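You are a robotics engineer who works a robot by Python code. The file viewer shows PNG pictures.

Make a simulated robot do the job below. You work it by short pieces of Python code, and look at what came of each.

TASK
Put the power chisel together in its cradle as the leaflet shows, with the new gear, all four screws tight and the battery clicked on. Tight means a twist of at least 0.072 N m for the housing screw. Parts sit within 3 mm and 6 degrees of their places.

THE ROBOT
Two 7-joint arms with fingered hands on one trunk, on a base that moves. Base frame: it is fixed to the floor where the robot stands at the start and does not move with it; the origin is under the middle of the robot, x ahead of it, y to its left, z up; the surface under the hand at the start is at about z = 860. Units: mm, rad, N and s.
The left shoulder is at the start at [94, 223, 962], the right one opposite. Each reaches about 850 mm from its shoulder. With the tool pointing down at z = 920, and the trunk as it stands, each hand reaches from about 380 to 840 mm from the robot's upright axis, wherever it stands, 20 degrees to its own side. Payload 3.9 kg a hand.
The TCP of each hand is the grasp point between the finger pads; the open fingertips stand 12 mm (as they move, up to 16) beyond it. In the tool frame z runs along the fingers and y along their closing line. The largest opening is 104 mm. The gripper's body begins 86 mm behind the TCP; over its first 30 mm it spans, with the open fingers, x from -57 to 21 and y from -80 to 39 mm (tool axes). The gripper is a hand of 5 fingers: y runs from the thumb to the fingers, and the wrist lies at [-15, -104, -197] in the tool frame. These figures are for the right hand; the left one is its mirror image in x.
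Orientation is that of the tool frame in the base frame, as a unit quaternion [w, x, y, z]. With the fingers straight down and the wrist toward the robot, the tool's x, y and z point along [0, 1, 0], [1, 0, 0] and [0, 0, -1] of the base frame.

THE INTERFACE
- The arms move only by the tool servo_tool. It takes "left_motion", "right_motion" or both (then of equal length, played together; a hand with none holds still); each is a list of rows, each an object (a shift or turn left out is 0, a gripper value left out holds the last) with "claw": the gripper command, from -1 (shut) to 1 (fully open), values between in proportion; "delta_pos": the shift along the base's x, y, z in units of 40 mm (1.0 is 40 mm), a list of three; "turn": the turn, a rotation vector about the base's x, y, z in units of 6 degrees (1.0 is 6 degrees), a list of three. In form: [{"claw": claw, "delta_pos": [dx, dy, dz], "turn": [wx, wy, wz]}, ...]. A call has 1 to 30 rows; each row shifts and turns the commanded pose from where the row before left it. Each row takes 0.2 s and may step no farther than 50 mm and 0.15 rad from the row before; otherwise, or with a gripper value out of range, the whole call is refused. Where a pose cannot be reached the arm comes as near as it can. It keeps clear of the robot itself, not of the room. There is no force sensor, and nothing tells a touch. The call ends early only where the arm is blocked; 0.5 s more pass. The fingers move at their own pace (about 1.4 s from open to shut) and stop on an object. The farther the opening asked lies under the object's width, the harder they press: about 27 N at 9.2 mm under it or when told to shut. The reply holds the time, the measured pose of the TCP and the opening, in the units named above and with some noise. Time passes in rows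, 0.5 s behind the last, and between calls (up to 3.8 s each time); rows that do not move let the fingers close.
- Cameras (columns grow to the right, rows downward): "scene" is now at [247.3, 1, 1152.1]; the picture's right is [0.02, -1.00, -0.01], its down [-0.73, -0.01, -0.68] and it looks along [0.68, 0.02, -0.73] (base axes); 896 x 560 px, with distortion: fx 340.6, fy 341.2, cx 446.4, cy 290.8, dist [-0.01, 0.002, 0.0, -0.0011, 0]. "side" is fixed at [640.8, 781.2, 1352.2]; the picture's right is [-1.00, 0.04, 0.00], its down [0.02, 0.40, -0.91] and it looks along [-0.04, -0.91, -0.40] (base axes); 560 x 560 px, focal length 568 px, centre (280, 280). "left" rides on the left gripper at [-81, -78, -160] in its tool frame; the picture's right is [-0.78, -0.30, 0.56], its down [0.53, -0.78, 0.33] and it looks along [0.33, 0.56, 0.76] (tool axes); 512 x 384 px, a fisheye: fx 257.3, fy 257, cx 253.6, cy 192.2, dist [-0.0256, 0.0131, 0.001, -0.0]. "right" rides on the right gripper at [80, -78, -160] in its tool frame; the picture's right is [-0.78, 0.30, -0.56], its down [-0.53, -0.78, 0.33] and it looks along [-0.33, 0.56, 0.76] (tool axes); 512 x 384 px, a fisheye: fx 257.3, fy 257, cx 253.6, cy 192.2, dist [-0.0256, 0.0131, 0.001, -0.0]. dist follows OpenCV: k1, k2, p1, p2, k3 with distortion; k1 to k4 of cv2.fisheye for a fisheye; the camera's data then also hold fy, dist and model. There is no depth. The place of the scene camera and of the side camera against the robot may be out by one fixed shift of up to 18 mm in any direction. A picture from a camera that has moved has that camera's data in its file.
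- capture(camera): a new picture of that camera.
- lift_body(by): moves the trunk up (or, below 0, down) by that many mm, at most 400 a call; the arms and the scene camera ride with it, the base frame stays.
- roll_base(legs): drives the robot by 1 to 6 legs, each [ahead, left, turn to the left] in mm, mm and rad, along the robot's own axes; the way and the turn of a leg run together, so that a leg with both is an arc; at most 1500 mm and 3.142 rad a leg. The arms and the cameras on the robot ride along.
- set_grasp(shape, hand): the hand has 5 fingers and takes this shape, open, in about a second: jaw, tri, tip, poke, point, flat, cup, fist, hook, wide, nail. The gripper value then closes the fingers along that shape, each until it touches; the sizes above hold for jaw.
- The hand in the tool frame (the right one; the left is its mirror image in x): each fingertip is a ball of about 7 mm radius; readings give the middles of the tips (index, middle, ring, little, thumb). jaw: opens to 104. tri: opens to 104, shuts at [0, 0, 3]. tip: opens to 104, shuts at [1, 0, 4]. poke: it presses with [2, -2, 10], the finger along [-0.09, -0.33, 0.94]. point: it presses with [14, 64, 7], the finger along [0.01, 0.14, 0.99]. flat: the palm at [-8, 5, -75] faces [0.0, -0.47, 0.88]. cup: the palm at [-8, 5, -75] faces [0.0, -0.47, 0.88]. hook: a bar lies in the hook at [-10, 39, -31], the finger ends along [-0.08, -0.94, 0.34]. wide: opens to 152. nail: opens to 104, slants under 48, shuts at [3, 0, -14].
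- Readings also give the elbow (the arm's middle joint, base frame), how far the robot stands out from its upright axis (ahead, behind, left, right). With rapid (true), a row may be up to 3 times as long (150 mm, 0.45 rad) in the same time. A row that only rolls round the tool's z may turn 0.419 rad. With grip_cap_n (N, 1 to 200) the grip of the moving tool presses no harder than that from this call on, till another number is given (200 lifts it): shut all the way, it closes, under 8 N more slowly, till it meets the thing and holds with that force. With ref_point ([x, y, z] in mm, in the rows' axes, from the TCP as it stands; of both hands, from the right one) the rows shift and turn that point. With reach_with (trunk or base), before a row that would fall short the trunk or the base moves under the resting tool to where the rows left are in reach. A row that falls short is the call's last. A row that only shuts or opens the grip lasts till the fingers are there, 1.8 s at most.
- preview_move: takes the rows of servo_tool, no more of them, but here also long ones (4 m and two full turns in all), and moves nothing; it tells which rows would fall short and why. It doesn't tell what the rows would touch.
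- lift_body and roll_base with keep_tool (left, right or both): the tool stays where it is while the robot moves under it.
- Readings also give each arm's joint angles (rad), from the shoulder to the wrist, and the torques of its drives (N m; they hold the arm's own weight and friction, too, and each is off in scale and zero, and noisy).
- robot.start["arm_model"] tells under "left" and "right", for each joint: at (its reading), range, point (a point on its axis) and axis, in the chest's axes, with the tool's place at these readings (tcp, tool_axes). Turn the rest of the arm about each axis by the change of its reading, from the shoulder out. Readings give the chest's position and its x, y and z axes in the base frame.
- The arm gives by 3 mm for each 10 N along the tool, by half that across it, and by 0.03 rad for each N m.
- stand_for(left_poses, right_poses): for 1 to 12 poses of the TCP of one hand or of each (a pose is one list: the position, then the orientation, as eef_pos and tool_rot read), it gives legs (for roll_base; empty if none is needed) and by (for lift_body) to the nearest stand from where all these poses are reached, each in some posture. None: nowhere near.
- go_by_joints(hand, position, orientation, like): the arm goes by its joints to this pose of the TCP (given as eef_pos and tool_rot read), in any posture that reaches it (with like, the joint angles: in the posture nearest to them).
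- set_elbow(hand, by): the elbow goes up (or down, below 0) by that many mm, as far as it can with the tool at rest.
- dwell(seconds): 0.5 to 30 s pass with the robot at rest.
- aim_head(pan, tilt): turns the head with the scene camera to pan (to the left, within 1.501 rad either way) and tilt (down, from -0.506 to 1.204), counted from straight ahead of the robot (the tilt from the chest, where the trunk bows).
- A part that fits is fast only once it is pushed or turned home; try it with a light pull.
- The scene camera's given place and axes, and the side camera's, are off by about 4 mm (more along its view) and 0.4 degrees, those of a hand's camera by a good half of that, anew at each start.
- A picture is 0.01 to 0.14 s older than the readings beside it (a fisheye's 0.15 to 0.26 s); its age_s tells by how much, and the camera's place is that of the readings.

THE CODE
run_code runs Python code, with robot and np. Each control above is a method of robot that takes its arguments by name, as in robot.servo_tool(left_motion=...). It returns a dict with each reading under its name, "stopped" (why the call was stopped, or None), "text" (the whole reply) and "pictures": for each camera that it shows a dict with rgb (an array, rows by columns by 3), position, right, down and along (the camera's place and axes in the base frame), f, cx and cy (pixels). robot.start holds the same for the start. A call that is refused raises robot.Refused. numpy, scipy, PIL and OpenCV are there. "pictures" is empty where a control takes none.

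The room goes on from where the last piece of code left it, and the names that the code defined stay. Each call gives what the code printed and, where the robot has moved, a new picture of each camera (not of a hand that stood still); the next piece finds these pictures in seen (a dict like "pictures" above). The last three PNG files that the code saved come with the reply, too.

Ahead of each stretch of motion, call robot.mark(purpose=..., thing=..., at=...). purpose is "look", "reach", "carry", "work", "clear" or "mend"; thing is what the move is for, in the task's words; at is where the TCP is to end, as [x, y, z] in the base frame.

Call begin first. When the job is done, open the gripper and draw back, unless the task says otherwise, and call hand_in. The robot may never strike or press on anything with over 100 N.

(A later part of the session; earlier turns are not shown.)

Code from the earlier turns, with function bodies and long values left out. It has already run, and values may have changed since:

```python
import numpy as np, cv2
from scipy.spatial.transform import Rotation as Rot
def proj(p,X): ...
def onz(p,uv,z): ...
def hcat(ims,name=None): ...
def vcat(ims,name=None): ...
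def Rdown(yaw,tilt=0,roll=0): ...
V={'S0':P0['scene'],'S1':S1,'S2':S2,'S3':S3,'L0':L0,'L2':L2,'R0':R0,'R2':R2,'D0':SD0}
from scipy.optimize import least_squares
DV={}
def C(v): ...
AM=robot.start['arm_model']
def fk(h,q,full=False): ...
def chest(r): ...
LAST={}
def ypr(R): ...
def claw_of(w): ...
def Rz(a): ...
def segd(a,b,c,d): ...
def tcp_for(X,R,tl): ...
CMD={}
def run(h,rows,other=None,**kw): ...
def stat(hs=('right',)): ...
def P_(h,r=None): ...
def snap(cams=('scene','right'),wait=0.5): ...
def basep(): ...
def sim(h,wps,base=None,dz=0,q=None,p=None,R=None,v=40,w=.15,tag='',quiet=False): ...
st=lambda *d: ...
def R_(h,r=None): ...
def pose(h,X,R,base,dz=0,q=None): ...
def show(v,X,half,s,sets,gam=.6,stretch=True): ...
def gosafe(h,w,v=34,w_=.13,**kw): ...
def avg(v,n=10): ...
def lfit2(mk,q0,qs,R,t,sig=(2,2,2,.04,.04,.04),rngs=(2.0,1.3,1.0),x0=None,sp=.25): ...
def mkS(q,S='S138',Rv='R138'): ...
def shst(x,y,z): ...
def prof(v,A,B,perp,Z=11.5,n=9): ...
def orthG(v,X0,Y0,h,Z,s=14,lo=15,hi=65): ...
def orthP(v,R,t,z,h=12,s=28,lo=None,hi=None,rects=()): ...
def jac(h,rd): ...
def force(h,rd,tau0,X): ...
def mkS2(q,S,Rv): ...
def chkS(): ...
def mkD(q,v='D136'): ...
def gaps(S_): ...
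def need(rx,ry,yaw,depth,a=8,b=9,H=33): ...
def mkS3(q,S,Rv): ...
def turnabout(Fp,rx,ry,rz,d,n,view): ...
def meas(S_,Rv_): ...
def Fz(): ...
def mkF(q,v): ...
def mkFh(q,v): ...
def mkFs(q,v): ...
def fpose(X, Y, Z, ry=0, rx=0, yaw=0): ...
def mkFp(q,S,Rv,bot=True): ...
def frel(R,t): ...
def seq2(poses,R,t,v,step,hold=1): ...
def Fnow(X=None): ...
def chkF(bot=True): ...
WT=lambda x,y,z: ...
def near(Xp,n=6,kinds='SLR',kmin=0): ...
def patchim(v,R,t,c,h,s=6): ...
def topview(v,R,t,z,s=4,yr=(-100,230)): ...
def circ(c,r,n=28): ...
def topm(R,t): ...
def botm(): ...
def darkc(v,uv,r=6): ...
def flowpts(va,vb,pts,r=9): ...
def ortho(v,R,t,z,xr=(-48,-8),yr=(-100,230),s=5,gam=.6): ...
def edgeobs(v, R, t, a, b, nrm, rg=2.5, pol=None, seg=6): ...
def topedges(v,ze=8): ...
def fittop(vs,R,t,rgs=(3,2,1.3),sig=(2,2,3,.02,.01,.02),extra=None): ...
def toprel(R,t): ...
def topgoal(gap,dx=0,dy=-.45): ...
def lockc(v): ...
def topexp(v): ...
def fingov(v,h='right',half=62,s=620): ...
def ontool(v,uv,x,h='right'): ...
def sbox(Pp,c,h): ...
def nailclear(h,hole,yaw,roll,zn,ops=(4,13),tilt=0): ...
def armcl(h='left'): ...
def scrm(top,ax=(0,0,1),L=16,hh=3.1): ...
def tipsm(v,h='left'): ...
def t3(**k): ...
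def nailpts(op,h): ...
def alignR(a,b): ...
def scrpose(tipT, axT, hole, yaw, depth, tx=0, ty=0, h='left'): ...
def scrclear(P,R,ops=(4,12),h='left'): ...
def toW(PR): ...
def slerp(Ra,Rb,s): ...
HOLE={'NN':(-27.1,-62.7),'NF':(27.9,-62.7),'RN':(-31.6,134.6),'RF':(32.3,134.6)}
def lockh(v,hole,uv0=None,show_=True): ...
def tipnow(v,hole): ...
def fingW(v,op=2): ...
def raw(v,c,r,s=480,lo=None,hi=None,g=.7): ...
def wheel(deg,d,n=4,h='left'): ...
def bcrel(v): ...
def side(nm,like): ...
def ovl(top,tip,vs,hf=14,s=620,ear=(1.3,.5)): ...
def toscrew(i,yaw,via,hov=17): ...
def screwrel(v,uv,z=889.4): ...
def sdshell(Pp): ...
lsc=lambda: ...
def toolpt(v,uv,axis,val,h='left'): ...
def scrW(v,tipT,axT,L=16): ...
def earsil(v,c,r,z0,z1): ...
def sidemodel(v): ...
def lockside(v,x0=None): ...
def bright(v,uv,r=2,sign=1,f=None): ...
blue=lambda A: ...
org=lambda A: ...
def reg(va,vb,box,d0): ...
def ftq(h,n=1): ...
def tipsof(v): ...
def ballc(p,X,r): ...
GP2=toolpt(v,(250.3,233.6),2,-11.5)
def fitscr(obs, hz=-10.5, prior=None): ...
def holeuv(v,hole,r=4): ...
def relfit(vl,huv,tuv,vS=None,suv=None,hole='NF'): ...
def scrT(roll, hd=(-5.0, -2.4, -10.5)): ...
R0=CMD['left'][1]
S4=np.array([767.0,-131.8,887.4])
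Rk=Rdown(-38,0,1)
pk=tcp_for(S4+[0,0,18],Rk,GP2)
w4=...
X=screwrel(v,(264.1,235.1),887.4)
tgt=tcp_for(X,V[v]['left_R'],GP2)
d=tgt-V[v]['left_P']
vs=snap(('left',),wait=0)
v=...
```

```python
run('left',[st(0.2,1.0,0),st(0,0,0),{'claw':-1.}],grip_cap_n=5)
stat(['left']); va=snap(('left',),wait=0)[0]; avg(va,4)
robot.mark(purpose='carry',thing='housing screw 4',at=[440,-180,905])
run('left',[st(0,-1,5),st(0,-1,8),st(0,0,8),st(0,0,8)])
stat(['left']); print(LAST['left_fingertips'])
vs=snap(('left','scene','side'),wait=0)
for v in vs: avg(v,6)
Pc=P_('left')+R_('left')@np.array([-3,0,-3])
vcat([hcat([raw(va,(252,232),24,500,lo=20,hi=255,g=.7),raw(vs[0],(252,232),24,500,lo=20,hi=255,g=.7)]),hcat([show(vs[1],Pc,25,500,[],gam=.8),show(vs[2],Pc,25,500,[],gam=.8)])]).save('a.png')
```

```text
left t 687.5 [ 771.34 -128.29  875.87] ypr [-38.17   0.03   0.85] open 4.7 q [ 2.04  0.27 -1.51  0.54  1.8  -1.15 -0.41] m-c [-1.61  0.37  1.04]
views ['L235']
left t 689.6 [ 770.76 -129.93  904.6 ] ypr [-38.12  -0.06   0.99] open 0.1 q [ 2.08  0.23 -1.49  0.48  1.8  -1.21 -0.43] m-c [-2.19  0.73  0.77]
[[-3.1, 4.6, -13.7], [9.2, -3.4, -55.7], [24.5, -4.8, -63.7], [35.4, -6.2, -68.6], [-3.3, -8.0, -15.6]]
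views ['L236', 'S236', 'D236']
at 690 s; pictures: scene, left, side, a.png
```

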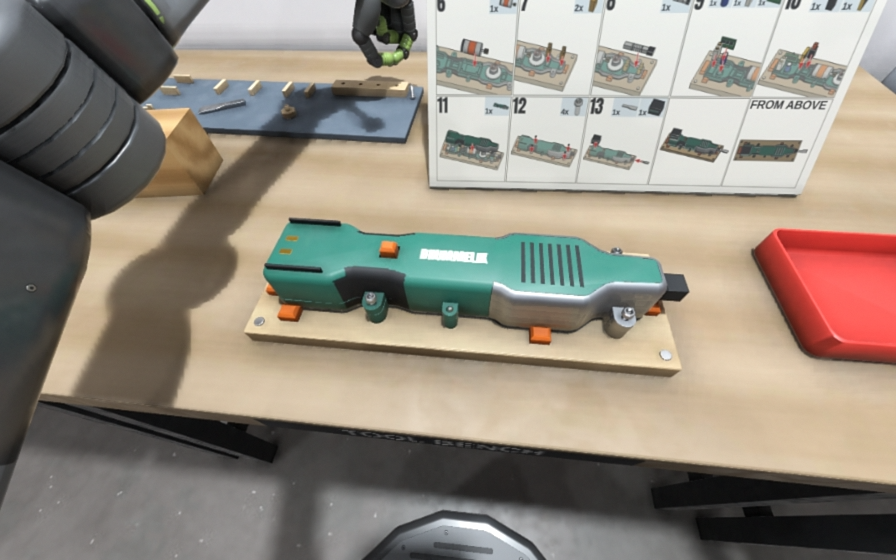

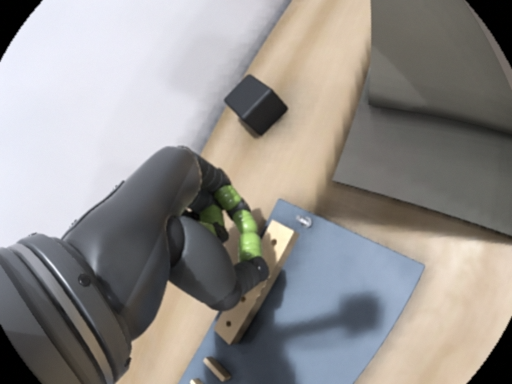

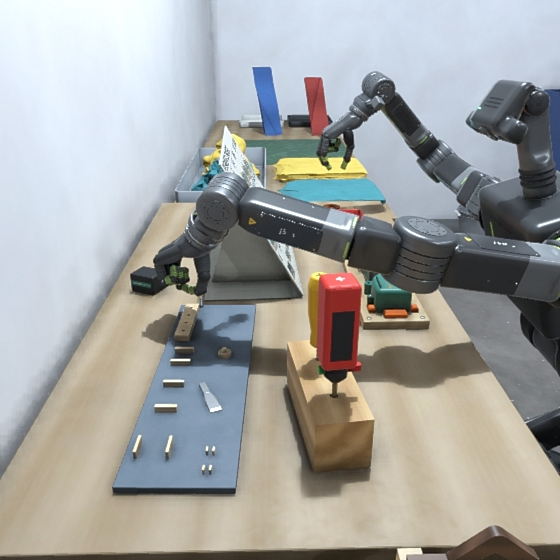

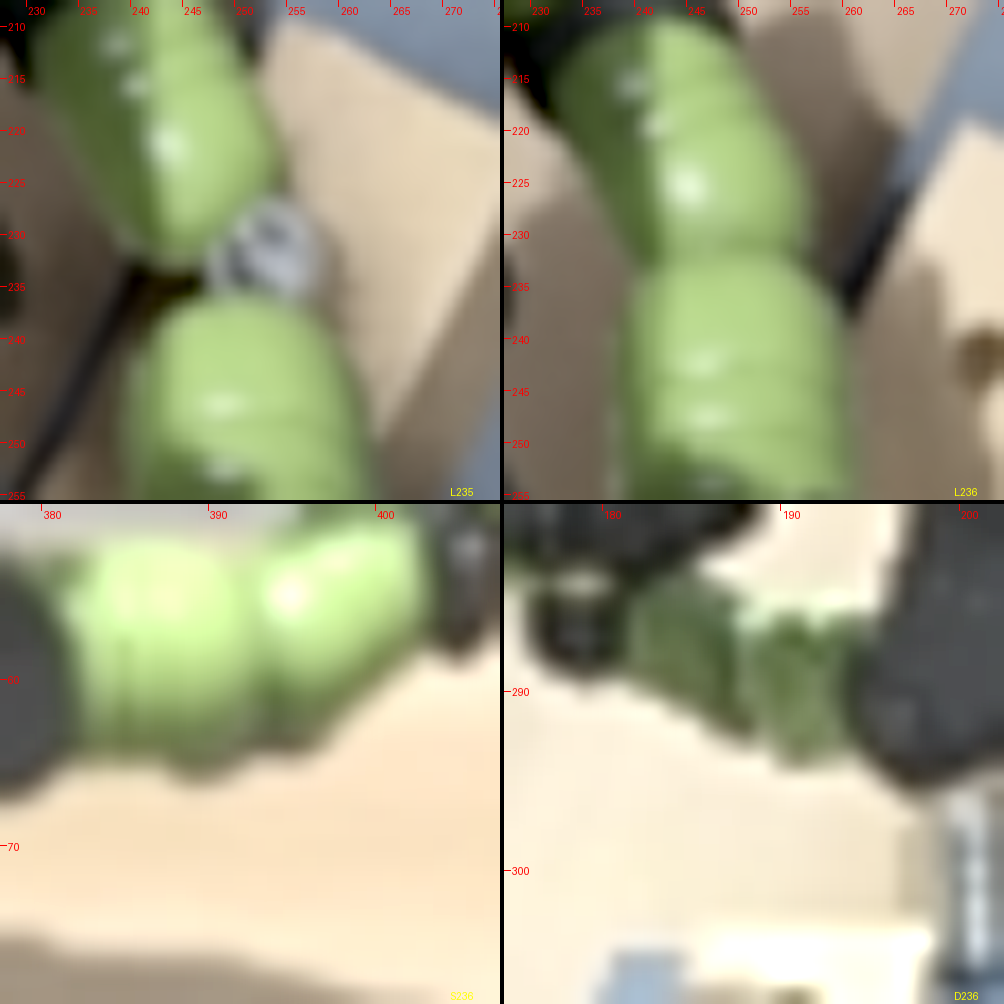

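```python
avg('L236',12); avg('S236',12); avg('D236',12)
hcat([raw('L236',(304,220),16,500,lo=40,hi=255,g=1),raw('S236',(412,92),14,500,lo=40,hi=255,g=1),raw('D236',(201,302),12,500,lo=40,hi=255,g=1)]).save('a.png')
def scrTh(h,lean,dep):
    # lean>0: hand leans to its little-finger side while the screw is upright; dep: head centre below the ball centres
    s=1 if h=='left' else -1; l=np.radians(lean); a=np.array([-s*np.sin(l),.04,-np.cos(l)]); c=np.array([-3.6*s,-2.4,-14.5]); hd=c-dep*a
    return hd-18*a,a
for h,yaws in(('right',range(70,116,2)),('left',range(-110,-75,2))):
  for lean,dep in((0,3.5),(0,1),(20,3.5),(20,1),(35,3.5),(35,1)):
    tT,aT=scrTh(h,lean,dep); best=[]
    for yaw in yaws:
        for tx,ty in((0,0),(4,0),(4,3),(4,-3),(7,0),(6,4),(6,-4)):
            c=scrclear(*scrpose(tT,aT,HOLE['RF'],yaw,3,tx,ty),ops=(5,11),h=h); best.append((c,yaw,tx,ty))
    best.sort(key=lambda a:-a[0][0]); print(h,lean,dep,best[:2],[b for b in best if b[2:]==(4,0)][0])
```

```text
right 0 3.5 [((-1.5, 't1.0'), 86, 7, 0), ((-1.5, 't1.0'), 88, 6, -4)] ((-2.8, 't1.0'), 86, 4, 0)
right 0 1 [((-2.4, 't1.0'), 86, 7, 0), ((-2.4, 'i1.0'), 86, 6, 4)] ((-3.6, 't1.0'), 86, 4, 0)
right 20 3.5 [((0.3, 't0.8'), 86, 7, 0), ((0.0, 'i0.8'), 88, 6, -4)] ((-0.9, 't0.8'), 86, 4, 0)
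right 20 1 [((-0.3, 't1.0'), 86, 7, 0), ((-0.8, 't1.0'), 86, 6, -4)] ((-1.5, 't1.0'), 86, 4, 0)
right 35 3.5 [((1.1, 'i0.7'), 86, 7, 0), ((0.8, 'i0.8'), 88, 6, -4)] ((0.0, 'i0.7'), 86, 4, 0)
right 35 1 [((0.8, 'i0.7'), 86, 7, 0), ((0.4, 't0.8'), 86, 6, -4)] ((-0.2, 'i0.8'), 86, 4, 0)
left 0 3.5 [((-1.3, 'i1.0'), -100, 6, 4), ((-1.3, 't0.8'), -98, 6, 4)] ((-2.5, 't0.8'), -96, 4, 0)
left 0 1 [((-1.9, 'i1.0'), -98, 6, 4), ((-2.0, 't1.0'), -96, 7, 0)] ((-3.1, 't1.0'), -96, 4, 0)
left 20 3.5 [((0.4, 't0.7'), -98, 6, 4), ((0.3, 't0.7'), -96, 7, 0)] ((-0.8, 't0.8'), -96, 4, 0)
left 20 1 [((-0.1, 't0.8'), -96, 7, 0), ((-0.5, 'i1.0'), -98, 6, 4)] ((-1.2, 'i1.0'), -96, 4, 0)
left 35 3.5 [((1.3, 't0.5'), -98, 6, 4), ((1.1, 't0.7'), -96, 7, 0)] ((0.0, 't0.7'), -96, 4, 0)
left 35 1 [((0.8, 't0.7'), -96, 7, 0), ((0.5, 'i1.0'), -96, 6, -4)] ((-0.1, 't0.7'), -96, 4, 0)
at 690 s; pictures: a.png
```

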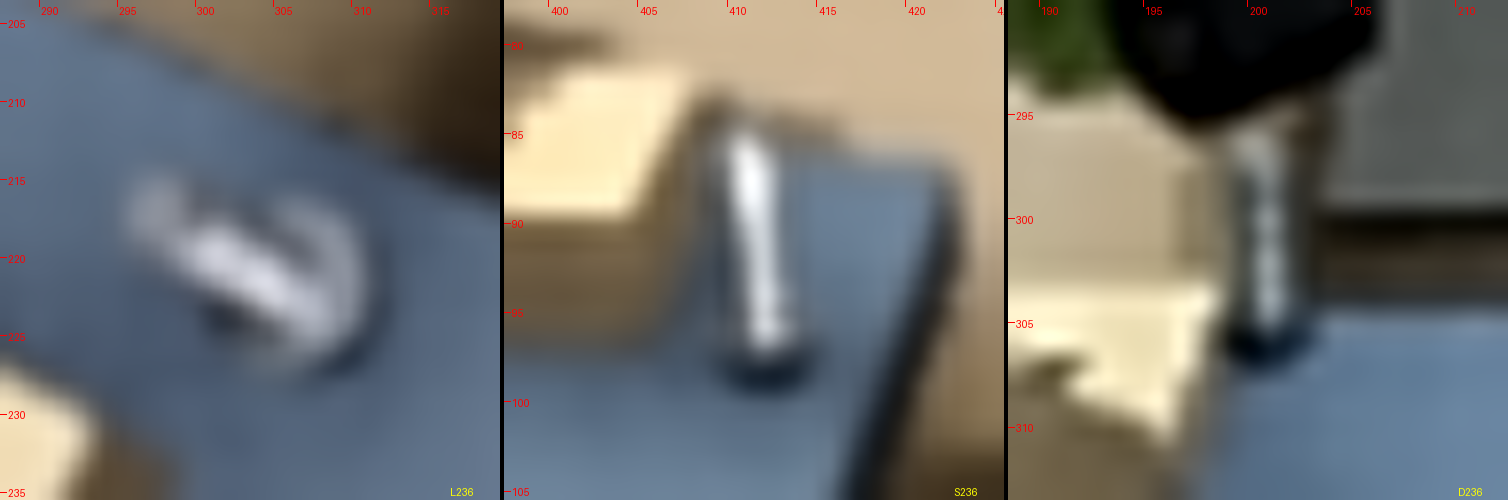

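```python
print(np.array(AM['left']['range']).round(2).tolist())
lockc('S236'); DV.pop('L236',None)
for nm_,a,b,c in(('tip',(297.6,217.2),(411.2,85.3),(201,296)),('headmid',(306.2,222.2),(412.2,97.6),(201,305.7))):
    print(nm_,t3(L236=a,S236=b),onz(C('L236'),np.array(a),889.4 if nm_=='tip' else 871.9),onz(C('D236'),np.array(c),889.4 if nm_=='tip' else 871.9))
def frame(z,yhint):
    z=np.array(z,float); z/=np.linalg.norm(z); y=np.array(yhint,float); y-=z*(y@z); y/=np.linalg.norm(y); return np.c_[np.cross(y,z),y,z]
Q=np.array([500,-273,1000.]); qL=np.array(LAST['left_joint angles']); qR=np.array(LAST['right_joint angles']); print(qR,P_('right'))
for el in(0,20):
  a=np.array([0,-np.cos(np.radians(el)),np.sin(np.radians(el))])
  for h,sg,q0 in(('left',1,qL),('right',-1,qR)):
    for ph in(-45,-20,0,20,45,70):
        up=np.cross([1,0,0],-a); up*=np.sign(up[2]); R=frame(sg*a,np.cos(np.radians(ph))*np.array([1,0,0.])+np.sin(np.radians(ph))*up)
        r=pose(h,Q,R,basep()[:2],q=q0); print(el,h,ph,'e %.3f m %.2f j%d'%(r['e'],r['m'],r['j']),round(r['cl'][0]),r['cl'][1:],r['q'].round(2),r['el'].round())
```

```text
[[-1.15, 2.97], [-0.4, 2.57], [-2.57, 2.57], [0.03, 2.51], [-2.86, 2.86], [-2.01, 2.01], [-3.0, 3.0]]
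S236 2 holes; px before [-0.1 -0.  -0.2 -0. ] after [-0. -0. -0. -0.]
[-0.04 -0.    0.01 -0.    0.   -0.  ]
tip [ 752.3 -158.1  888.7] [ 751.94 -158.15  889.4 ] [ 751.45 -162.09  889.4 ]
headmid [ 752.6 -157.8  871.1] [ 752.3 -158.1  871.9] [ 752.01 -157.1   871.9 ]
[ 2.29  1.48 -1.2   1.82  1.59 -1.72  0.34] [ 431.69 -731.53 1001.93]
0 left -45 e 0.000 m 0.39 j4 44 ('tool', 'little') [ 2.19  0.93 -1.61  2.12  1.63 -0.54  2.49] [ 290.  198. 1031.]
0 left -20 e 0.000 m 0.29 j4 33 ('tool', 'palm') [ 1.97  0.97 -1.48  2.22  0.93 -0.45  2.67] [291. 206. 987.]
0 left 0 e 0.000 m 0.27 j4 9 ('tool', 'palm') [ 1.52  0.91 -1.09  2.24  0.61 -0.45  2.44] [294. 197. 900.]
0 left 20 e 0.000 m 0.31 j4 -16 ('tool', 'palm') [ 2.11  0.93 -1.9   2.2   2.25  0.5   0.64] [ 295.  200. 1007.]
0 left 45 e 0.000 m 0.43 j4 -30 ('tool', 'fore') [ 1.07  0.7  -0.73  2.08  2.27 -0.05 -0.22] [279. 150. 788.]
0 left 70 e 0.000 m 0.31 j5 -11 ('tool', 'cam') [ 0.94  0.47 -0.5   1.91  2.56 -0.47 -0.97] [280.  87. 736.]
0 right -45 e 0.000 m 0.41 j4 46 ('tool', 'little') [ 2.01  0.9  -1.39  2.11  1.57 -0.66  2.49] [ 299. -742.  998.]
0 right -20 e 0.000 m 0.30 j4 36 ('tool', 'palm') [ 1.88  0.93 -1.37  2.21  0.98 -0.49  2.58] [ 293. -750.  969.]
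0 right 0 e 0.000 m 0.28 j4 21 ('tool', 'palm') [ 1.61  0.91 -1.19  2.23  0.54 -0.42  2.55] [ 292. -747.  916.]
0 right 20 e 0.000 m 0.32 j4 8 ('tool', 'palm') [ 1.28  0.82 -0.93  2.19  0.37 -0.28  2.2 ] [ 285. -727.  843.]
0 right 45 e 0.000 m 0.44 j4 5 ('tool', 'palm') [ 1.28  0.8  -1.01  2.07  1.37  0.17  0.78] [ 287. -722.  839.]
0 right 70 e 0.000 m 0.12 j5 17 ('tool', 'cam') [ 0.99  0.51 -0.59  1.89  2.74 -0.44 -1.13] [ 282. -649.  751.]
20 left -45 e 0.000 m 0.34 j4 12 ('tool', 'palm') [ 2.44  0.89 -2.15  2.17  1.95  0.16  2.26] [ 279.  192. 1073.]
20 left -20 e 0.000 m 0.27 j4 -21 ('tool', 'palm') [ 2.32  0.87 -2.14  2.24  2.33  0.52  1.44] [ 295.  187. 1053.]
20 left 0 e 0.000 m 0.28 j4 -52 ('tool', 'palm') [ 1.78  0.91 -1.64  2.23  2.32  0.56  0.87] [304. 195. 944.]
20 left 20 e 0.000 m 0.35 j4 -74 ('tool', 'palm') [ 1.03  0.69 -0.85  2.16  2.25  0.26  0.24] [274. 145. 778.]
20 left 45 e 0.000 m 0.40 j5 -38 ('tool', 'fore') [ 0.71  0.26 -0.42  2.01  2.47 -0.25 -0.64] [233.  25. 680.]
20 left 70 e 0.000 m 0.21 j5 -61 ('tool', 'cam') [ 0.73  0.12 -0.33  1.82  2.65 -0.63 -1.21] [242. -18. 676.]
20 right -45 e 0.000 m 0.51 j4 63 ('tool', 'little') [ 2.12  0.76 -1.32  2.    1.63 -1.09  2.41] [ 325. -709. 1031.]
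20 right -20 e 0.000 m 0.38 j4 67 ('tool', 'palm') [ 2.04  0.84 -1.33  2.14  1.33 -0.85  2.23] [ 310. -731. 1009.]
20 right 0 e 0.000 m 0.33 j4 61 ('tool', 'palm') [ 1.95  0.9  -1.33  2.19  1.08 -0.64  2.07] [ 300. -743.  985.]
20 right 20 e 0.000 m 0.34 j4 53 ('tool', 'palm') [ 1.81  0.93 -1.29  2.18  0.89 -0.4   1.85] [ 294. -749.  956.]
20 right 45 e 0.000 m 0.43 j4 49 ('tool', 'palm') [ 1.87  0.94 -1.49  2.08  1.67  0.06  0.68] [ 291. -752.  966.]
20 right 70 e 0.000 m 0.23 j5 58 ('tool', 'palm') [ 1.38  0.78 -0.92  1.92  2.63 -0.38 -0.84] [ 305. -717.  860.]
at 690 s; pictures: none, as the robot has not moved
```

```python
def quat(R):
    q=Rot.from_matrix(R).as_quat(); return [float(q[3]),float(q[0]),float(q[1]),float(q[2])]
def scrL(dl,g=10.5):
    # shank pinch, head toward the camera side; dl: angle of the axis off tool x (head raised), g: tip's distance from the grasp point
    d=np.radians(dl); a=np.array([-np.cos(d),0,-np.sin(d)]); return np.array([-3.6,-2.4,-9.5])-g*a,a
def camfore(r,X,R,base,dz):
    c,Rc_=chest(LAST); c=c+np.r_[np.array(base)-basep()[:2],dz]; pts=fk('left',r['q'],True)[2]@Rc_.T+c; cam=X+R@np.array([-81,-78,-160.])
    return segd(pts[3],pts[5],cam,cam+.1)
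for dl,sl in((7,10),(17,10),(27,10)):
    tT,aT=scrL(dl); best=[]
    for yaw in range(-110,-69,4):
        for ty in(-5,0,5):
            best.append((scrclear(*scrpose(tT,aT,HOLE['RF'],yaw,3,-sl,ty),ops=(0,10)),yaw,ty))
    best.sort(key=lambda a:-a[0][0]); print(dl,best[:4])
    X,R=toW(scrpose(tT,aT,HOLE['RF'],-94,3,-sl,0)); print(X.round(),np.round(ypr(R),1))
    print(robot.stand_for(left_poses=[list(map(float,X))+quat(R)])['text'][:300])
    for base in((-8,-273),(40,-150),(60,-50),(60,50),(60,140)):
        for dz in(0,150,300):
            r=pose('left',X,R,base,dz=dz,q=np.array(V['L230']['rd']['left_joint angles']))
            print('   ',base,dz,'e %.3f m %.2f j%d'%(r['e'],r['m'],r['j']),round(r['cl'][0]),r['cl'][1:],r['q'].round(2),r['el'].round(),'cam-fore',round(camfore(r,X,R,base,dz)))
print(LAST['chest_position'] if 'chest_position' in LAST else chest(LAST))
```

```text
7 [((1.0, 't0.0'), -94, 0), ((0.9, 'i0.0'), -94, -5), ((0.8, 't0.8'), -90, -5), ((0.8, 't0.7'), -90, 0)]
[ 427. -186.  901.] [-95.    0.7 -73. ]
legs: []
by: -100.0
    (-8, -273) 0 e 0.000 m 0.05 j5 20 ('leafL', 'palm') [ 1.79  0.48 -1.48  1.18  2.81 -1.86 -0.22] [385.  81. 941.] cam-fore 99
    (-8, -273) 150 e 0.000 m 0.16 j6 20 ('leafL', 'palm') [ 1.57  0.41 -1.58  1.01  2.64 -1.84 -0.52] [ 382.   58. 1024.] cam-fore 85
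    (-8, -273) 300 e 0.008 m 0.00 j5 21 ('leafL', 'palm') [ 1.4   0.04 -2.09  0.26  2.86 -2.01 -1.01] [ 374.  -58. 1107.] cam-fore 48
    (40, -150) 0 e 0.000 m 0.08 j5 -14 ('block', 'fore') [ 1.76  0.3  -1.46  1.31  2.78 -1.57 -0.12] [452. 146. 933.] cam-fore 105
    (40, -150) 150 e 0.000 m 0.23 j5 20 ('leafL', 'palm') [ 1.54  0.24 -1.57  1.15  2.64 -1.57 -0.38] [ 440.  129. 1011.] cam-fore 98
    (40, -150) 300 e 0.000 m 0.29 j6 20 ('leafL', 'palm') [ 1.32  0.01 -1.65  0.61  2.52 -1.71 -0.72] [ 413.   54. 1092.] cam-fore 75
    (60, -50) 0 e 0.000 m 0.12 j5 -36 ('block', 'fore') [ 1.76  0.04 -1.45  1.17  2.74 -1.46 -0.08] [480. 164. 930.] cam-fore 106
    (60, -50) 150 e 0.000 m 0.25 j5 12 ('ydrv', 'fore') [ 1.53 -0.01 -1.57  1.    2.62 -1.48 -0.33] [ 462.  147. 1004.] cam-fore 101
    (60, -50) 300 e 0.005 m 0.03 j2 21 ('leafL', 'palm') [ 1.29 -0.38 -1.65  0.13  2.5  -1.78 -0.78] [ 400.   31. 1099.] cam-fore 69
    (60, 50) 0 e 0.000 m 0.09 j2 -17 ('block', 'fore') [ 1.77 -0.31 -1.43  0.72  2.7  -1.54 -0.12] [457. 150. 936.] cam-fore 105
    (60, 50) 150 e 0.011 m 0.00 j2 21 ('leafL', 'palm') [ 1.53 -0.4  -1.57  0.47  2.62 -1.6  -0.4 ] [ 429.  123. 1016.] cam-fore 96
    (60, 50) 300 e 0.146 m 0.00 j2 24 ('leafL', 'palm') [ 1.29 -0.4  -1.57  0.32  2.43 -1.54 -0.63] [ 398.  124. 1102.] cam-fore 86
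    (60, 140) 0 e 0.158 m 0.00 j2 -22 ('block', 'fore') [ 1.83 -0.4  -1.57  0.69  2.86 -1.37 -0.16] [446. 213. 953.] cam-fore 114
    (60, 140) 150 e 0.263 m 0.00 j2 -7 ('ydrv', 'fore') [ 1.46 -0.4  -1.34  0.56  2.34 -1.37 -0.25] [ 424.  214. 1002.] cam-fore 132
    (60, 140) 300 e 0.342 m 0.00 j2 10 ('ydrv', 'fore') [ 1.23 -0.4  -1.34  0.44  2.16 -1.33 -0.46] [ 391.  214. 1092.] cam-fore 133
17 [((1.6, 'i0.0'), -94, -5), ((1.5, 'N0.0'), -94, 0), ((1.3, 't0.0'), -94, 5), ((1.0, 'N0.0'), -98, -5)]
[ 429. -186.  900.] [-95.    0.7 -63. ]
legs: []
by: -100.0
    (-8, -273) 0 e 0.000 m 0.15 j5 29 ('leafL', 'palm') [ 1.84  0.51 -1.47  1.24  2.72 -1.81 -0.3 ] [382.  89. 957.] cam-fore 97
    (-8, -273) 150 e 0.000 m 0.27 j6 29 ('leafL', 'palm') [ 1.62  0.46 -1.57  1.13  2.56 -1.74 -0.57] [ 379.   75. 1040.] cam-fore 84
    (-8, -273) 300 e 0.000 m 0.22 j6 29 ('leafL', 'palm') [ 1.4   0.25 -1.66  0.67  2.44 -1.78 -0.92] [ 373.    8. 1118.] cam-fore 59
    (40, -150) 0 e 0.000 m 0.17 j5 -1 ('block', 'fore') [ 1.82  0.31 -1.46  1.36  2.69 -1.52 -0.17] [452. 152. 952.] cam-fore 104
    (40, -150) 150 e 0.000 m 0.32 j5 28 ('ydrv', 'fore') [ 1.6   0.28 -1.57  1.26  2.55 -1.48 -0.42] [ 442.  142. 1028.] cam-fore 98
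    (40, -150) 300 e 0.000 m 0.42 j5 29 ('leafL', 'palm') [ 1.37  0.12 -1.65  0.86  2.44 -1.53 -0.73] [ 421.   90. 1106.] cam-fore 82
    (60, -50) 0 e 0.000 m 0.20 j5 -19 ('block', 'fore') [ 1.82  0.06 -1.45  1.22  2.66 -1.42 -0.13] [481. 170. 951.] cam-fore 106
    (60, -50) 150 e 0.000 m 0.33 j5 4 ('ydrv', 'fore') [ 1.58  0.03 -1.57  1.11  2.53 -1.39 -0.36] [ 468.  160. 1022.] cam-fore 101
    (60, -50) 300 e 0.000 m 0.25 j2 29 ('leafL', 'palm') [ 1.35 -0.15 -1.65  0.64  2.43 -1.49 -0.69] [ 430.  102. 1102.] cam-fore 85
    (60, 50) 0 e 0.000 m 0.12 j2 -5 ('block', 'fore') [ 1.83 -0.28 -1.44  0.8   2.63 -1.48 -0.17] [461. 159. 955.] cam-fore 105
    (60, 50) 150 e 0.000 m 0.06 j2 28 ('ydrv', 'fore') [ 1.58 -0.34 -1.55  0.64  2.52 -1.48 -0.41] [ 442.  142. 1028.] cam-fore 98
    (60, 50) 300 e 0.094 m 0.00 j2 33 ('leafL', 'palm') [ 1.32 -0.4  -1.57  0.37  2.35 -1.46 -0.68] [ 403.  124. 1111.] cam-fore 85
    (60, 140) 0 e 0.145 m 0.00 j2 -1 ('ydrv', 'fore') [ 1.93 -0.4  -1.63  0.72  2.86 -1.32 -0.24] [446. 213. 980.] cam-fore 110
    (60, 140) 150 e 0.241 m 0.00 j2 -6 ('ydrv', 'fore') [ 1.51 -0.4  -1.37  0.59  2.27 -1.33 -0.28] [ 429.  214. 1016.] cam-fore 132
    (60, 140) 300 e 0.305 m 0.00 j2 12 ('ydrv', 'fore') [ 1.26 -0.4  -1.38  0.47  2.09 -1.28 -0.49] [ 396.  214. 1099.] cam-fore 131
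27 [((1.4, 't0.7'), -94, 0), ((1.3, 'N0.0'), -94, -5), ((1.3, 't0.7'), -94, 5), ((0.7, 'i1.0'), -98, -5)]
[ 430. -186.  899.] [-95.    0.7 -53. ]
legs: []
by: -100.0
    (-8, -273) 0 e 0.000 m 0.24 j5 37 ('tool', 'palm') [ 1.88  0.54 -1.46  1.31  2.63 -1.74 -0.37] [377.  99. 970.] cam-fore 95
    (-8, -273) 150 e 0.000 m 0.38 j6 37 ('tool', 'palm') [ 1.66  0.52 -1.56  1.26  2.47 -1.63 -0.62] [ 374.   93. 1054.] cam-fore 84
    (-8, -273) 300 e 0.000 m 0.41 j6 37 ('tool', 'palm') [ 1.44  0.37 -1.64  0.93  2.37 -1.6  -0.92] [ 370.   46. 1133.] cam-fore 67
    (40, -150) 0 e 0.000 m 0.26 j5 16 ('block', 'fore') [ 1.88  0.34 -1.45  1.43  2.6  -1.47 -0.21] [450. 160. 969.] cam-fore 104
    (40, -150) 150 e 0.000 m 0.41 j5 25 ('ydrv', 'fore') [ 1.65  0.33 -1.57  1.37  2.45 -1.38 -0.44] [ 443.  155. 1044.] cam-fore 99
    (40, -150) 300 e 0.000 m 0.51 j5 37 ('tool', 'palm') [ 1.42  0.21 -1.66  1.06  2.35 -1.37 -0.72] [ 425.  118. 1120.] cam-fore 88
    (60, -50) 0 e 0.000 m 0.29 j5 -7 ('ydrv', 'fore') [ 1.88  0.08 -1.45  1.29  2.57 -1.36 -0.16] [482. 177. 971.] cam-fore 105
    (60, -50) 150 e 0.000 m 0.43 j5 0 ('ydrv', 'fore') [ 1.64  0.07 -1.58  1.24  2.43 -1.28 -0.37] [ 473.  173. 1040.] cam-fore 103
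    (60, -50) 300 e 0.000 m 0.36 j2 37 ('tool', 'palm') [ 1.4  -0.05 -1.66  0.89  2.34 -1.31 -0.66] [ 443.  135. 1114.] cam-fore 93
    (60, 50) 0 e 0.000 m 0.15 j2 6 ('ydrv', 'fore') [ 1.89 -0.25 -1.44  0.9   2.55 -1.41 -0.2 ] [465. 169. 975.] cam-fore 105
    (60, 50) 150 e 0.000 m 0.13 j2 16 ('ydrv', 'fore') [ 1.63 -0.27 -1.57  0.82  2.43 -1.34 -0.41] [ 455.  163. 1042.] cam-fore 101
    (60, 50) 300 e 0.038 m 0.00 j2 37 ('tool', 'palm') [ 1.35 -0.4  -1.57  0.43  2.26 -1.38 -0.71] [ 408.  124. 1119.] cam-fore 87
    (60, 140) 0 e 0.128 m 0.00 j2 6 ('ydrv', 'fore') [ 2.02 -0.4  -1.7   0.76  2.86 -1.27 -0.31] [ 443.  213. 1007.] cam-fore 108
    (60, 140) 150 e 0.221 m 0.00 j2 -1 ('ydrv', 'fore') [ 1.56 -0.4  -1.36  0.65  2.15 -1.28 -0.3 ] [ 433.  214. 1028.] cam-fore 129
    (60, 140) 300 e 0.274 m 0.00 j2 16 ('ydrv', 'fore') [ 1.28 -0.4  -1.38  0.52  1.97 -1.22 -0.51] [ 400.  214. 1105.] cam-fore 128
(array([  49.8, -274.4,  974.7]), array([[ 0.96,  0.01,  0.3 ],
       [-0.01,  1.  , -0.  ],
       [-0.3 ,  0.  ,  0.96]]))
at 690 s; pictures: scene, side
```

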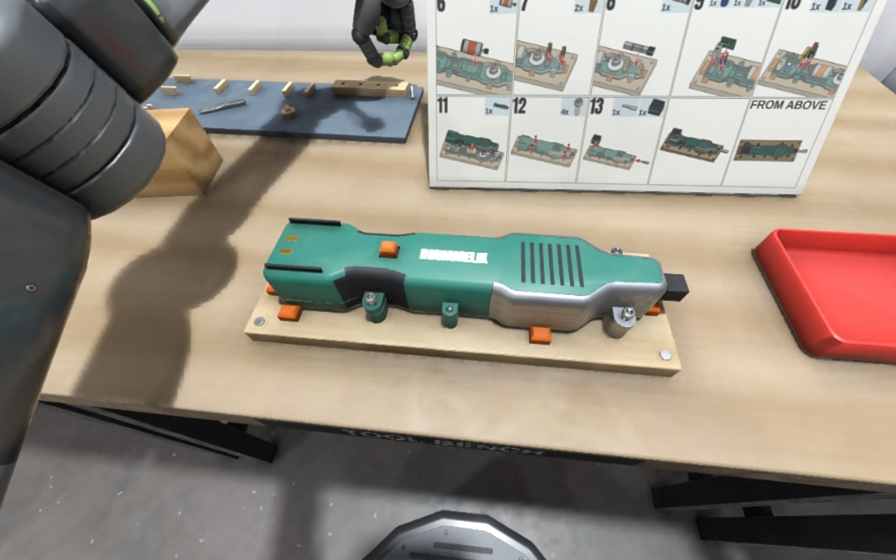

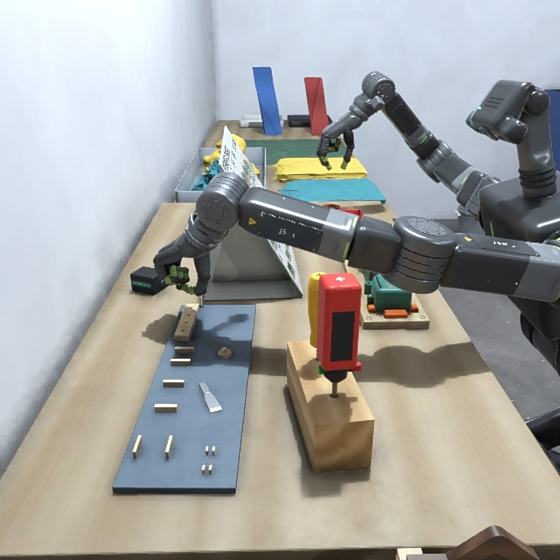

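```python
S5=np.array([752.2,-158.,869.4]); GT=np.array([-3.6,-2.4,-9.5])
qL=np.array(LAST['left_joint angles'])
for yaw,ln in((-70,50),(-80,50),(-70,45),(-90,50)):
    Rp=Rdown(yaw,0,ln); Pp_=tcp_for(S5+[0,0,15.],Rp,GT); r=pose('left',Pp_,Rp,basep()[:2],q=qL)
    print(yaw,ln,'e %.3f m %.2f j%d'%(r['e'],r['m'],r['j']),round(r['cl'][0]),r['cl'][1:],r['q'].round(2),r['el'].round(),'cam',(Pp_+Rp@np.array([-81,-78,-160.])).round(),'head dir tool',(Rp.T@[0,0,-1.]).round(2))
def longrows(h,wps,n):
    rows=[]; p,R=CMD[h]
    for (p1,R1) in wps:
        for k in range(n): rows.append({'delta_pos':list(map(float,(np.array(p1)-p)/40/n)),'turn':list(map(float,Rot.from_matrix(R1@R.T).as_rotvec()/np.radians(6)/n))})
        p,R=np.array(p1,float),R1
    return rows
Q=np.array([520,-220,990.])
for az in(0,20,40):
  for dn in(0,15):
    z=Rz(az)@np.array([0,-np.cos(np.radians(dn)),-np.sin(np.radians(dn))]); Rg=frame(z,Rz(az)@np.array([1,0,0.])); Pg=tcp_for(Q,Rg,GT)
    r=pose('left',Pg,Rg,basep()[:2],q=qL); print('giver',az,dn,'e %.3f m %.2f j%d'%(r['e'],r['m'],r['j']),round(r['cl'][0]),r['cl'][1:],r['q'].round(2),r['el'].round())
Rg=frame([0,-1,0],[1,0,0]); Pg=tcp_for(Q,Rg,GT)
for yw in(45,70,90):
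    Rr_=Rdown(yw); Pr=tcp_for(Q+[0,0,14],Rr_,[0.5,0,3.5]); r=pose('right',Pr,Rr_,basep()[:2],q=qR); print('recv',yw,'e %.3f m %.2f j%d'%(r['e'],r['m'],r['j']),round(r['cl'][0]),r['cl'][1:],r['q'].round(2),r['el'].round())
Rr_=Rdown(80); Pr=tcp_for(Q+[0,0,14],Rr_,[0.5,0,3.5])
r=robot.preview_move(left_motion=longrows('left',[((620,-100,1000),slerp(CMD['left'][1],Rg,.5)),(Pg,Rg),(Pg,Rg)],6),right_motion=longrows('right',[((450,-500,1050),slerp(CMD['right'][1],Rr_,.5)),(Pr+[0,-20,50],Rr_),(Pr,Rr_)],6)); print(r['text'])
```

```text
-70 50 e 0.000 m 0.85 j3 24 ('leafL', 'palm') [ 2.07  0.55 -1.72  1.38  1.17 -0.65 -0.41] [ 373.  101. 1018.] cam [ 571. -143.  922.] head dir tool [-0.77  0.    0.64]
-80 50 e 0.000 m 0.98 j3 39 ('leafL', 'palm') [ 1.98  0.58 -1.59  1.33  1.43 -0.63 -0.84] [371. 111. 996.] cam [ 577. -112.  922.] head dir tool [-0.77  0.    0.64]
-70 45 e 0.000 m 0.90 j3 28 ('leafL', 'palm') [ 2.05  0.53 -1.67  1.31  1.32 -0.7  -0.53] [ 377.   96. 1016.] cam [ 575. -142.  936.] head dir tool [-0.71  0.    0.71]
-90 50 e 0.000 m 0.99 j2 51 ('leafL', 'palm') [ 1.89  0.59 -1.42  1.24  1.69 -0.71 -1.28] [372. 112. 972.] cam [587. -82. 922.] head dir tool [-0.77  0.    0.64]
giver 0 0 e 0.000 m 0.35 j4 17 ('tool', 'palm') [ 1.46  1.02 -1.06  2.17  0.89 -0.29  2.14] [264. 219. 899.]
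giver 0 15 e 0.000 m 0.36 j4 46 ('tool', 'palm') [ 1.97  1.06 -1.49  2.15  1.17 -0.38  1.96] [265. 225. 984.]
giver 20 0 e 0.000 m 0.14 j4 -6 ('tool', 'palm') [ 1.44  0.94 -1.06  2.37  0.21 -0.83  2.75] [282. 202. 887.]
giver 20 15 e 0.000 m 0.16 j4 29 ('tool', 'palm') [ 1.87  0.98 -1.35  2.35  0.57 -0.9   2.6 ] [287. 210. 970.]
giver 40 0 e 0.000 m 0.06 j4 -6 ('tool', 'palm') [ 1.56  0.72 -1.22  2.45 -0.01 -1.47  2.87] [337. 150. 892.]
giver 40 15 e 0.000 m 0.08 j4 23 ('tool', 'palm') [ 1.95  0.76 -1.41  2.43  0.42 -1.51  2.87] [340. 158. 987.]
recv 45 e 0.000 m 0.61 j6 93 ('leafL', 'little') [ 2.24  0.28 -1.28  1.52  1.6  -1.4   0.53] [ 380. -572. 1084.]
recv 70 e 0.000 m 0.63 j6 84 ('leafL', 'little') [ 2.18  0.27 -1.23  1.39  1.82 -1.38 -0.01] [ 387. -570. 1067.]
recv 90 e 0.000 m 0.53 j6 86 ('leafL', 'little') [ 2.15  0.21 -1.2   1.22  1.99 -1.48 -0.43] [ 393. -550. 1060.]
every row is in reach
left fingertips at the last pose, as now bent (base frame): [[525.0, -214.0, 990.0], [518.0, -172.0, 977.0], [516.0, -165.0, 961.0], [515.0, -159.0, 950.0], [513.0, -212.0, 989.0]]
right fingertips at the last pose, as now bent (base frame): [[514.0, -197.0, 1004.0], [531.0, -200.0, 1004.0], [543.0, -229.0, 1064.0], [554.0, -232.0, 1070.0], [516.0, -237.0, 1005.0]]
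at 690 s; pictures: scene, side
```

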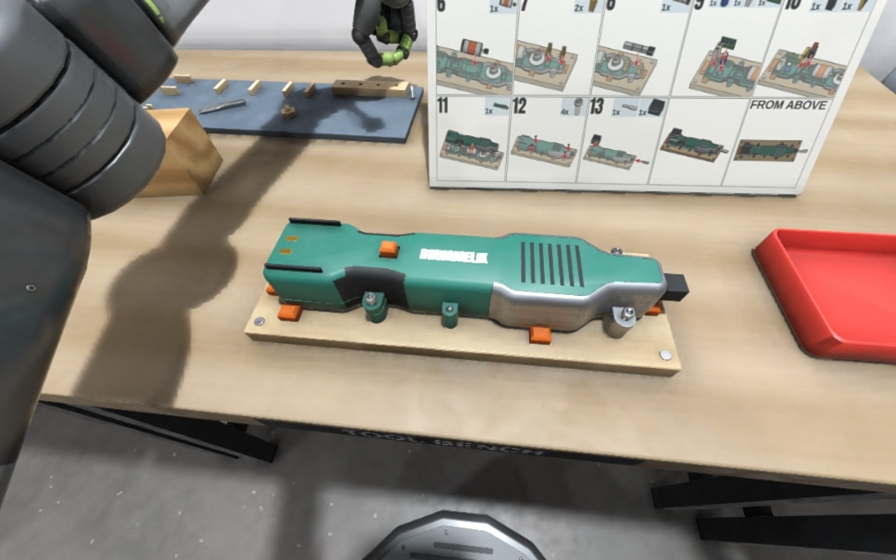

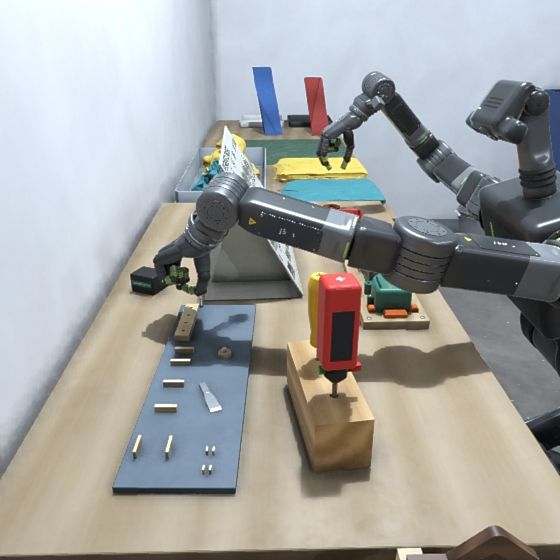

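```python
BC=np.array([-4.8,-1.9,-14.3])   # middle between the ball centres, as the hand camera sees it
Rp=Rdown(-65,0,18); Pp_=tcp_for(S5+[0,0,16+17.],Rp,BC)
robot.mark(purpose='mend',thing='housing screw 4',at=[float(a) for a in Pp_-[0,0,17]])
w5=[(Pp_,Rp,claw_of(18))]; print(Pp_); sim('left',w5); sim('left',[(Pp_,Rp,None),(Pp_-[0,0,17],Rp,None)])
gosafe('left',w5,v=20,w_=.11)
vs=snap(('left','scene','side'))
for v in vs: avg(v,6)
stat(['left']); print(armcl())
sc=scrm(S5,(0,0,-1),hh=4)
hcat([raw(vs[0],(258,232),28,500,lo=20,hi=255,g=.8),show(vs[1],S5+[0,0,20],30,500,[((255,0,0),sc)],gam=.8),show(vs[2],S5+[0,0,20],30,500,[((255,0,0),sc)],gam=.8)]).save('a.png')
```

```text
[ 761.15 -155.93  890.28]
 rows 4 ikerr 0.000 margin (0.53, 4, 0) {'leafL': (40, 'cam', 0)} q [ 2.03  0.32 -1.47  0.76  1.78 -1.11 -0.81] elbow [ 401.   31. 1017.]
 rows 5 ikerr 0.000 margin (0.53, 4, 0) {'leafL': (40, 'cam', 0)} q [ 2.    0.34 -1.48  0.79  1.77 -1.08 -0.8 ] elbow [ 401.   36. 1009.]
rows 7 err [-2.86  1.03 -1.25] [ 0.12 -0.13  0.09] meas-cmd [-2.86  1.03 -1.25] [ 0.12 -0.13  0.09]
views ['L237', 'S237', 'D237']
left t 691.9 [ 758.39 -154.62  889.1 ] ypr [-64.82   0.05  18.11] open 17.4 q [ 2.06  0.35 -1.52  0.81  1.81 -1.09 -0.79] m-c [-2.75  1.31 -1.18]
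[(77, 'leafL', 'fore'), (86, 'ydrv', 'fore')]
at 692 s; pictures: scene, left, side, a.png
```

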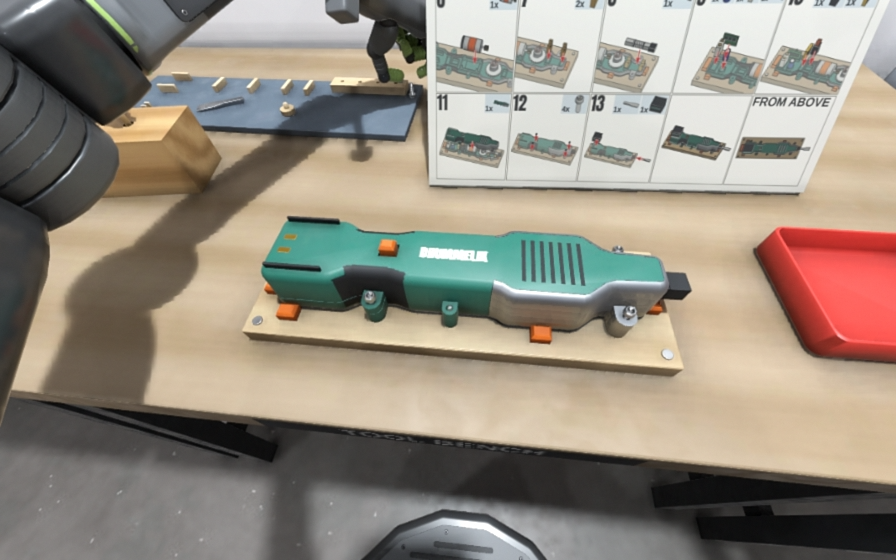

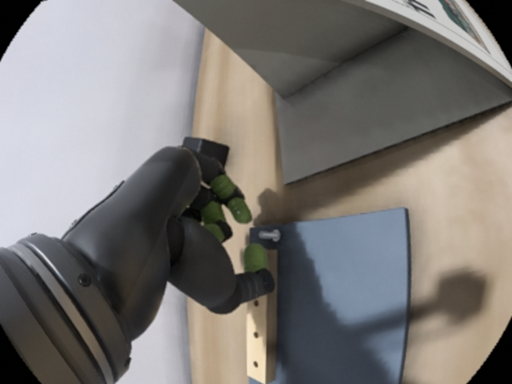

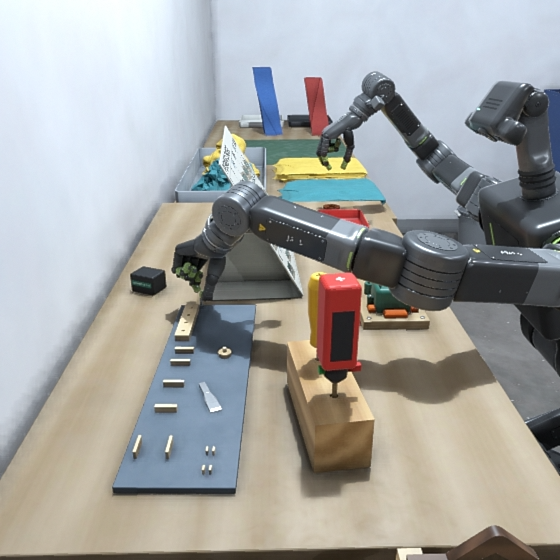

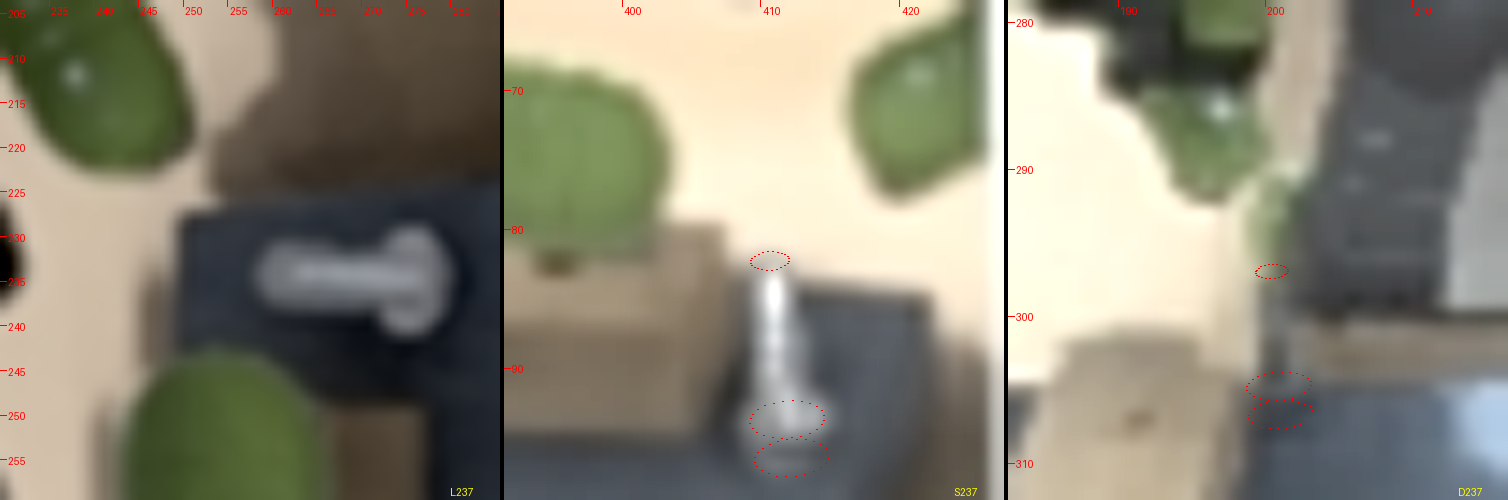

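```python
v='L237'; DV.pop(v,None); P,R=V[v]['left_P'],V[v]['left_R']
iB=np.array([-4.9,15.9,-14.]); tB=np.array([-4.4,-17,-15.])
def f_(x):
    b=x[:3]; r=list((proj(C(v),b+[0,0,20])-[260.3,234.1])/.4)+list((proj(C(v),b+[0,0,2.2])-[275.5,235.])/.4)
    for vv,ui,us,zz,s in(('S237',(421.6,71.6),(411.8,94.),2.2,.5),('D237',(195.8,287.8),(200.7,305.),2.5,.6)):
        r+=list(((proj(C(vv),P+R@iB)-proj(C(vv),b+[0,0,zz]))-(np.array(ui)-us))/s)
    return np.r_[r,(b[2]-869.4)/1.2]
s=least_squares(f_,S5,jac='3-point'); print(s.x,s.fun.round(1))
b=s.x; d=tcp_for(b+[0,0,16],R,BC)-P; print(d)
ims=[]
for vv in('S237','D237'):
    ims.append(show(vv,S5+[0,0,20],30,500,[((255,0,0),scrm(b,(0,0,-1),hh=4)),((0,0,255),[ballc(C(vv),P+R@iB,6.7),ballc(C(vv),P+R@tB,7.3)])],gam=.8))
hcat(ims).save('a.png')
```

```text
[ 749.66 -156.47  870.64] [-2.4 -0.   2.8 -0.  -0.  -0.6  1.4 -0.1  1. ]
[  0.22   0.27 -14.57]
at 692 s; pictures: a.png
```

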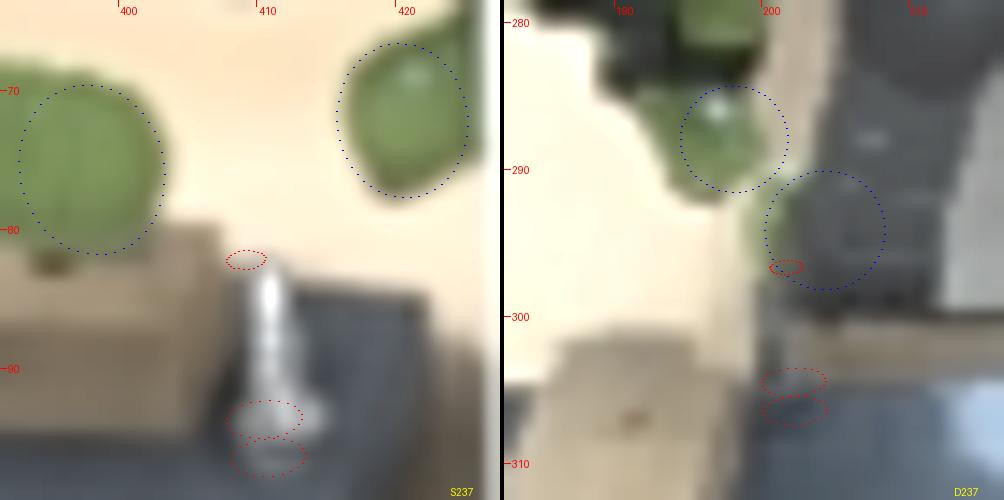

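```python
run('left',[st(0.2,-.3,-8),st(0,0,-4.5),st(0,0,-2)])
vs=snap(('left','scene','side'))
for v in vs: avg(v,6)
stat(['left']); v=vs[0]; P,R=V[v]['left_P'],V[v]['left_R']
pl=[np.array([P+R@(iB+(tB-iB)*s) for s in np.linspace(0,1,60)])]; bl=lambda vv:[ballc(C(vv),P+R@iB,6.7),ballc(C(vv),P+R@tB,7.3)]
print(proj(C(v),P+R@BC),proj(C(v),P+R@BC+[0,0,4]),proj(C(v),P+R@BC-[0,0,13.8]))
hcat([show(vv,P+R@BC,22,500,[((0,0,255),pl+bl(vv))],gam=.7) for vv in vs]).save('a.png')
```

```text
views ['L238', 'S238', 'D238']
left t 693.7 [ 759.07 -155.45  875.32] ypr [-64.72   0.15  18.13] open 17.4 q [ 2.04  0.36 -1.53  0.84  1.8  -1.06 -0.78] m-c [-2.27  0.78 -0.47]
[248.18 233.02] [243.68 232.75] [262.81 233.85]
at 694 s; pictures: scene, left, side, a.png
```

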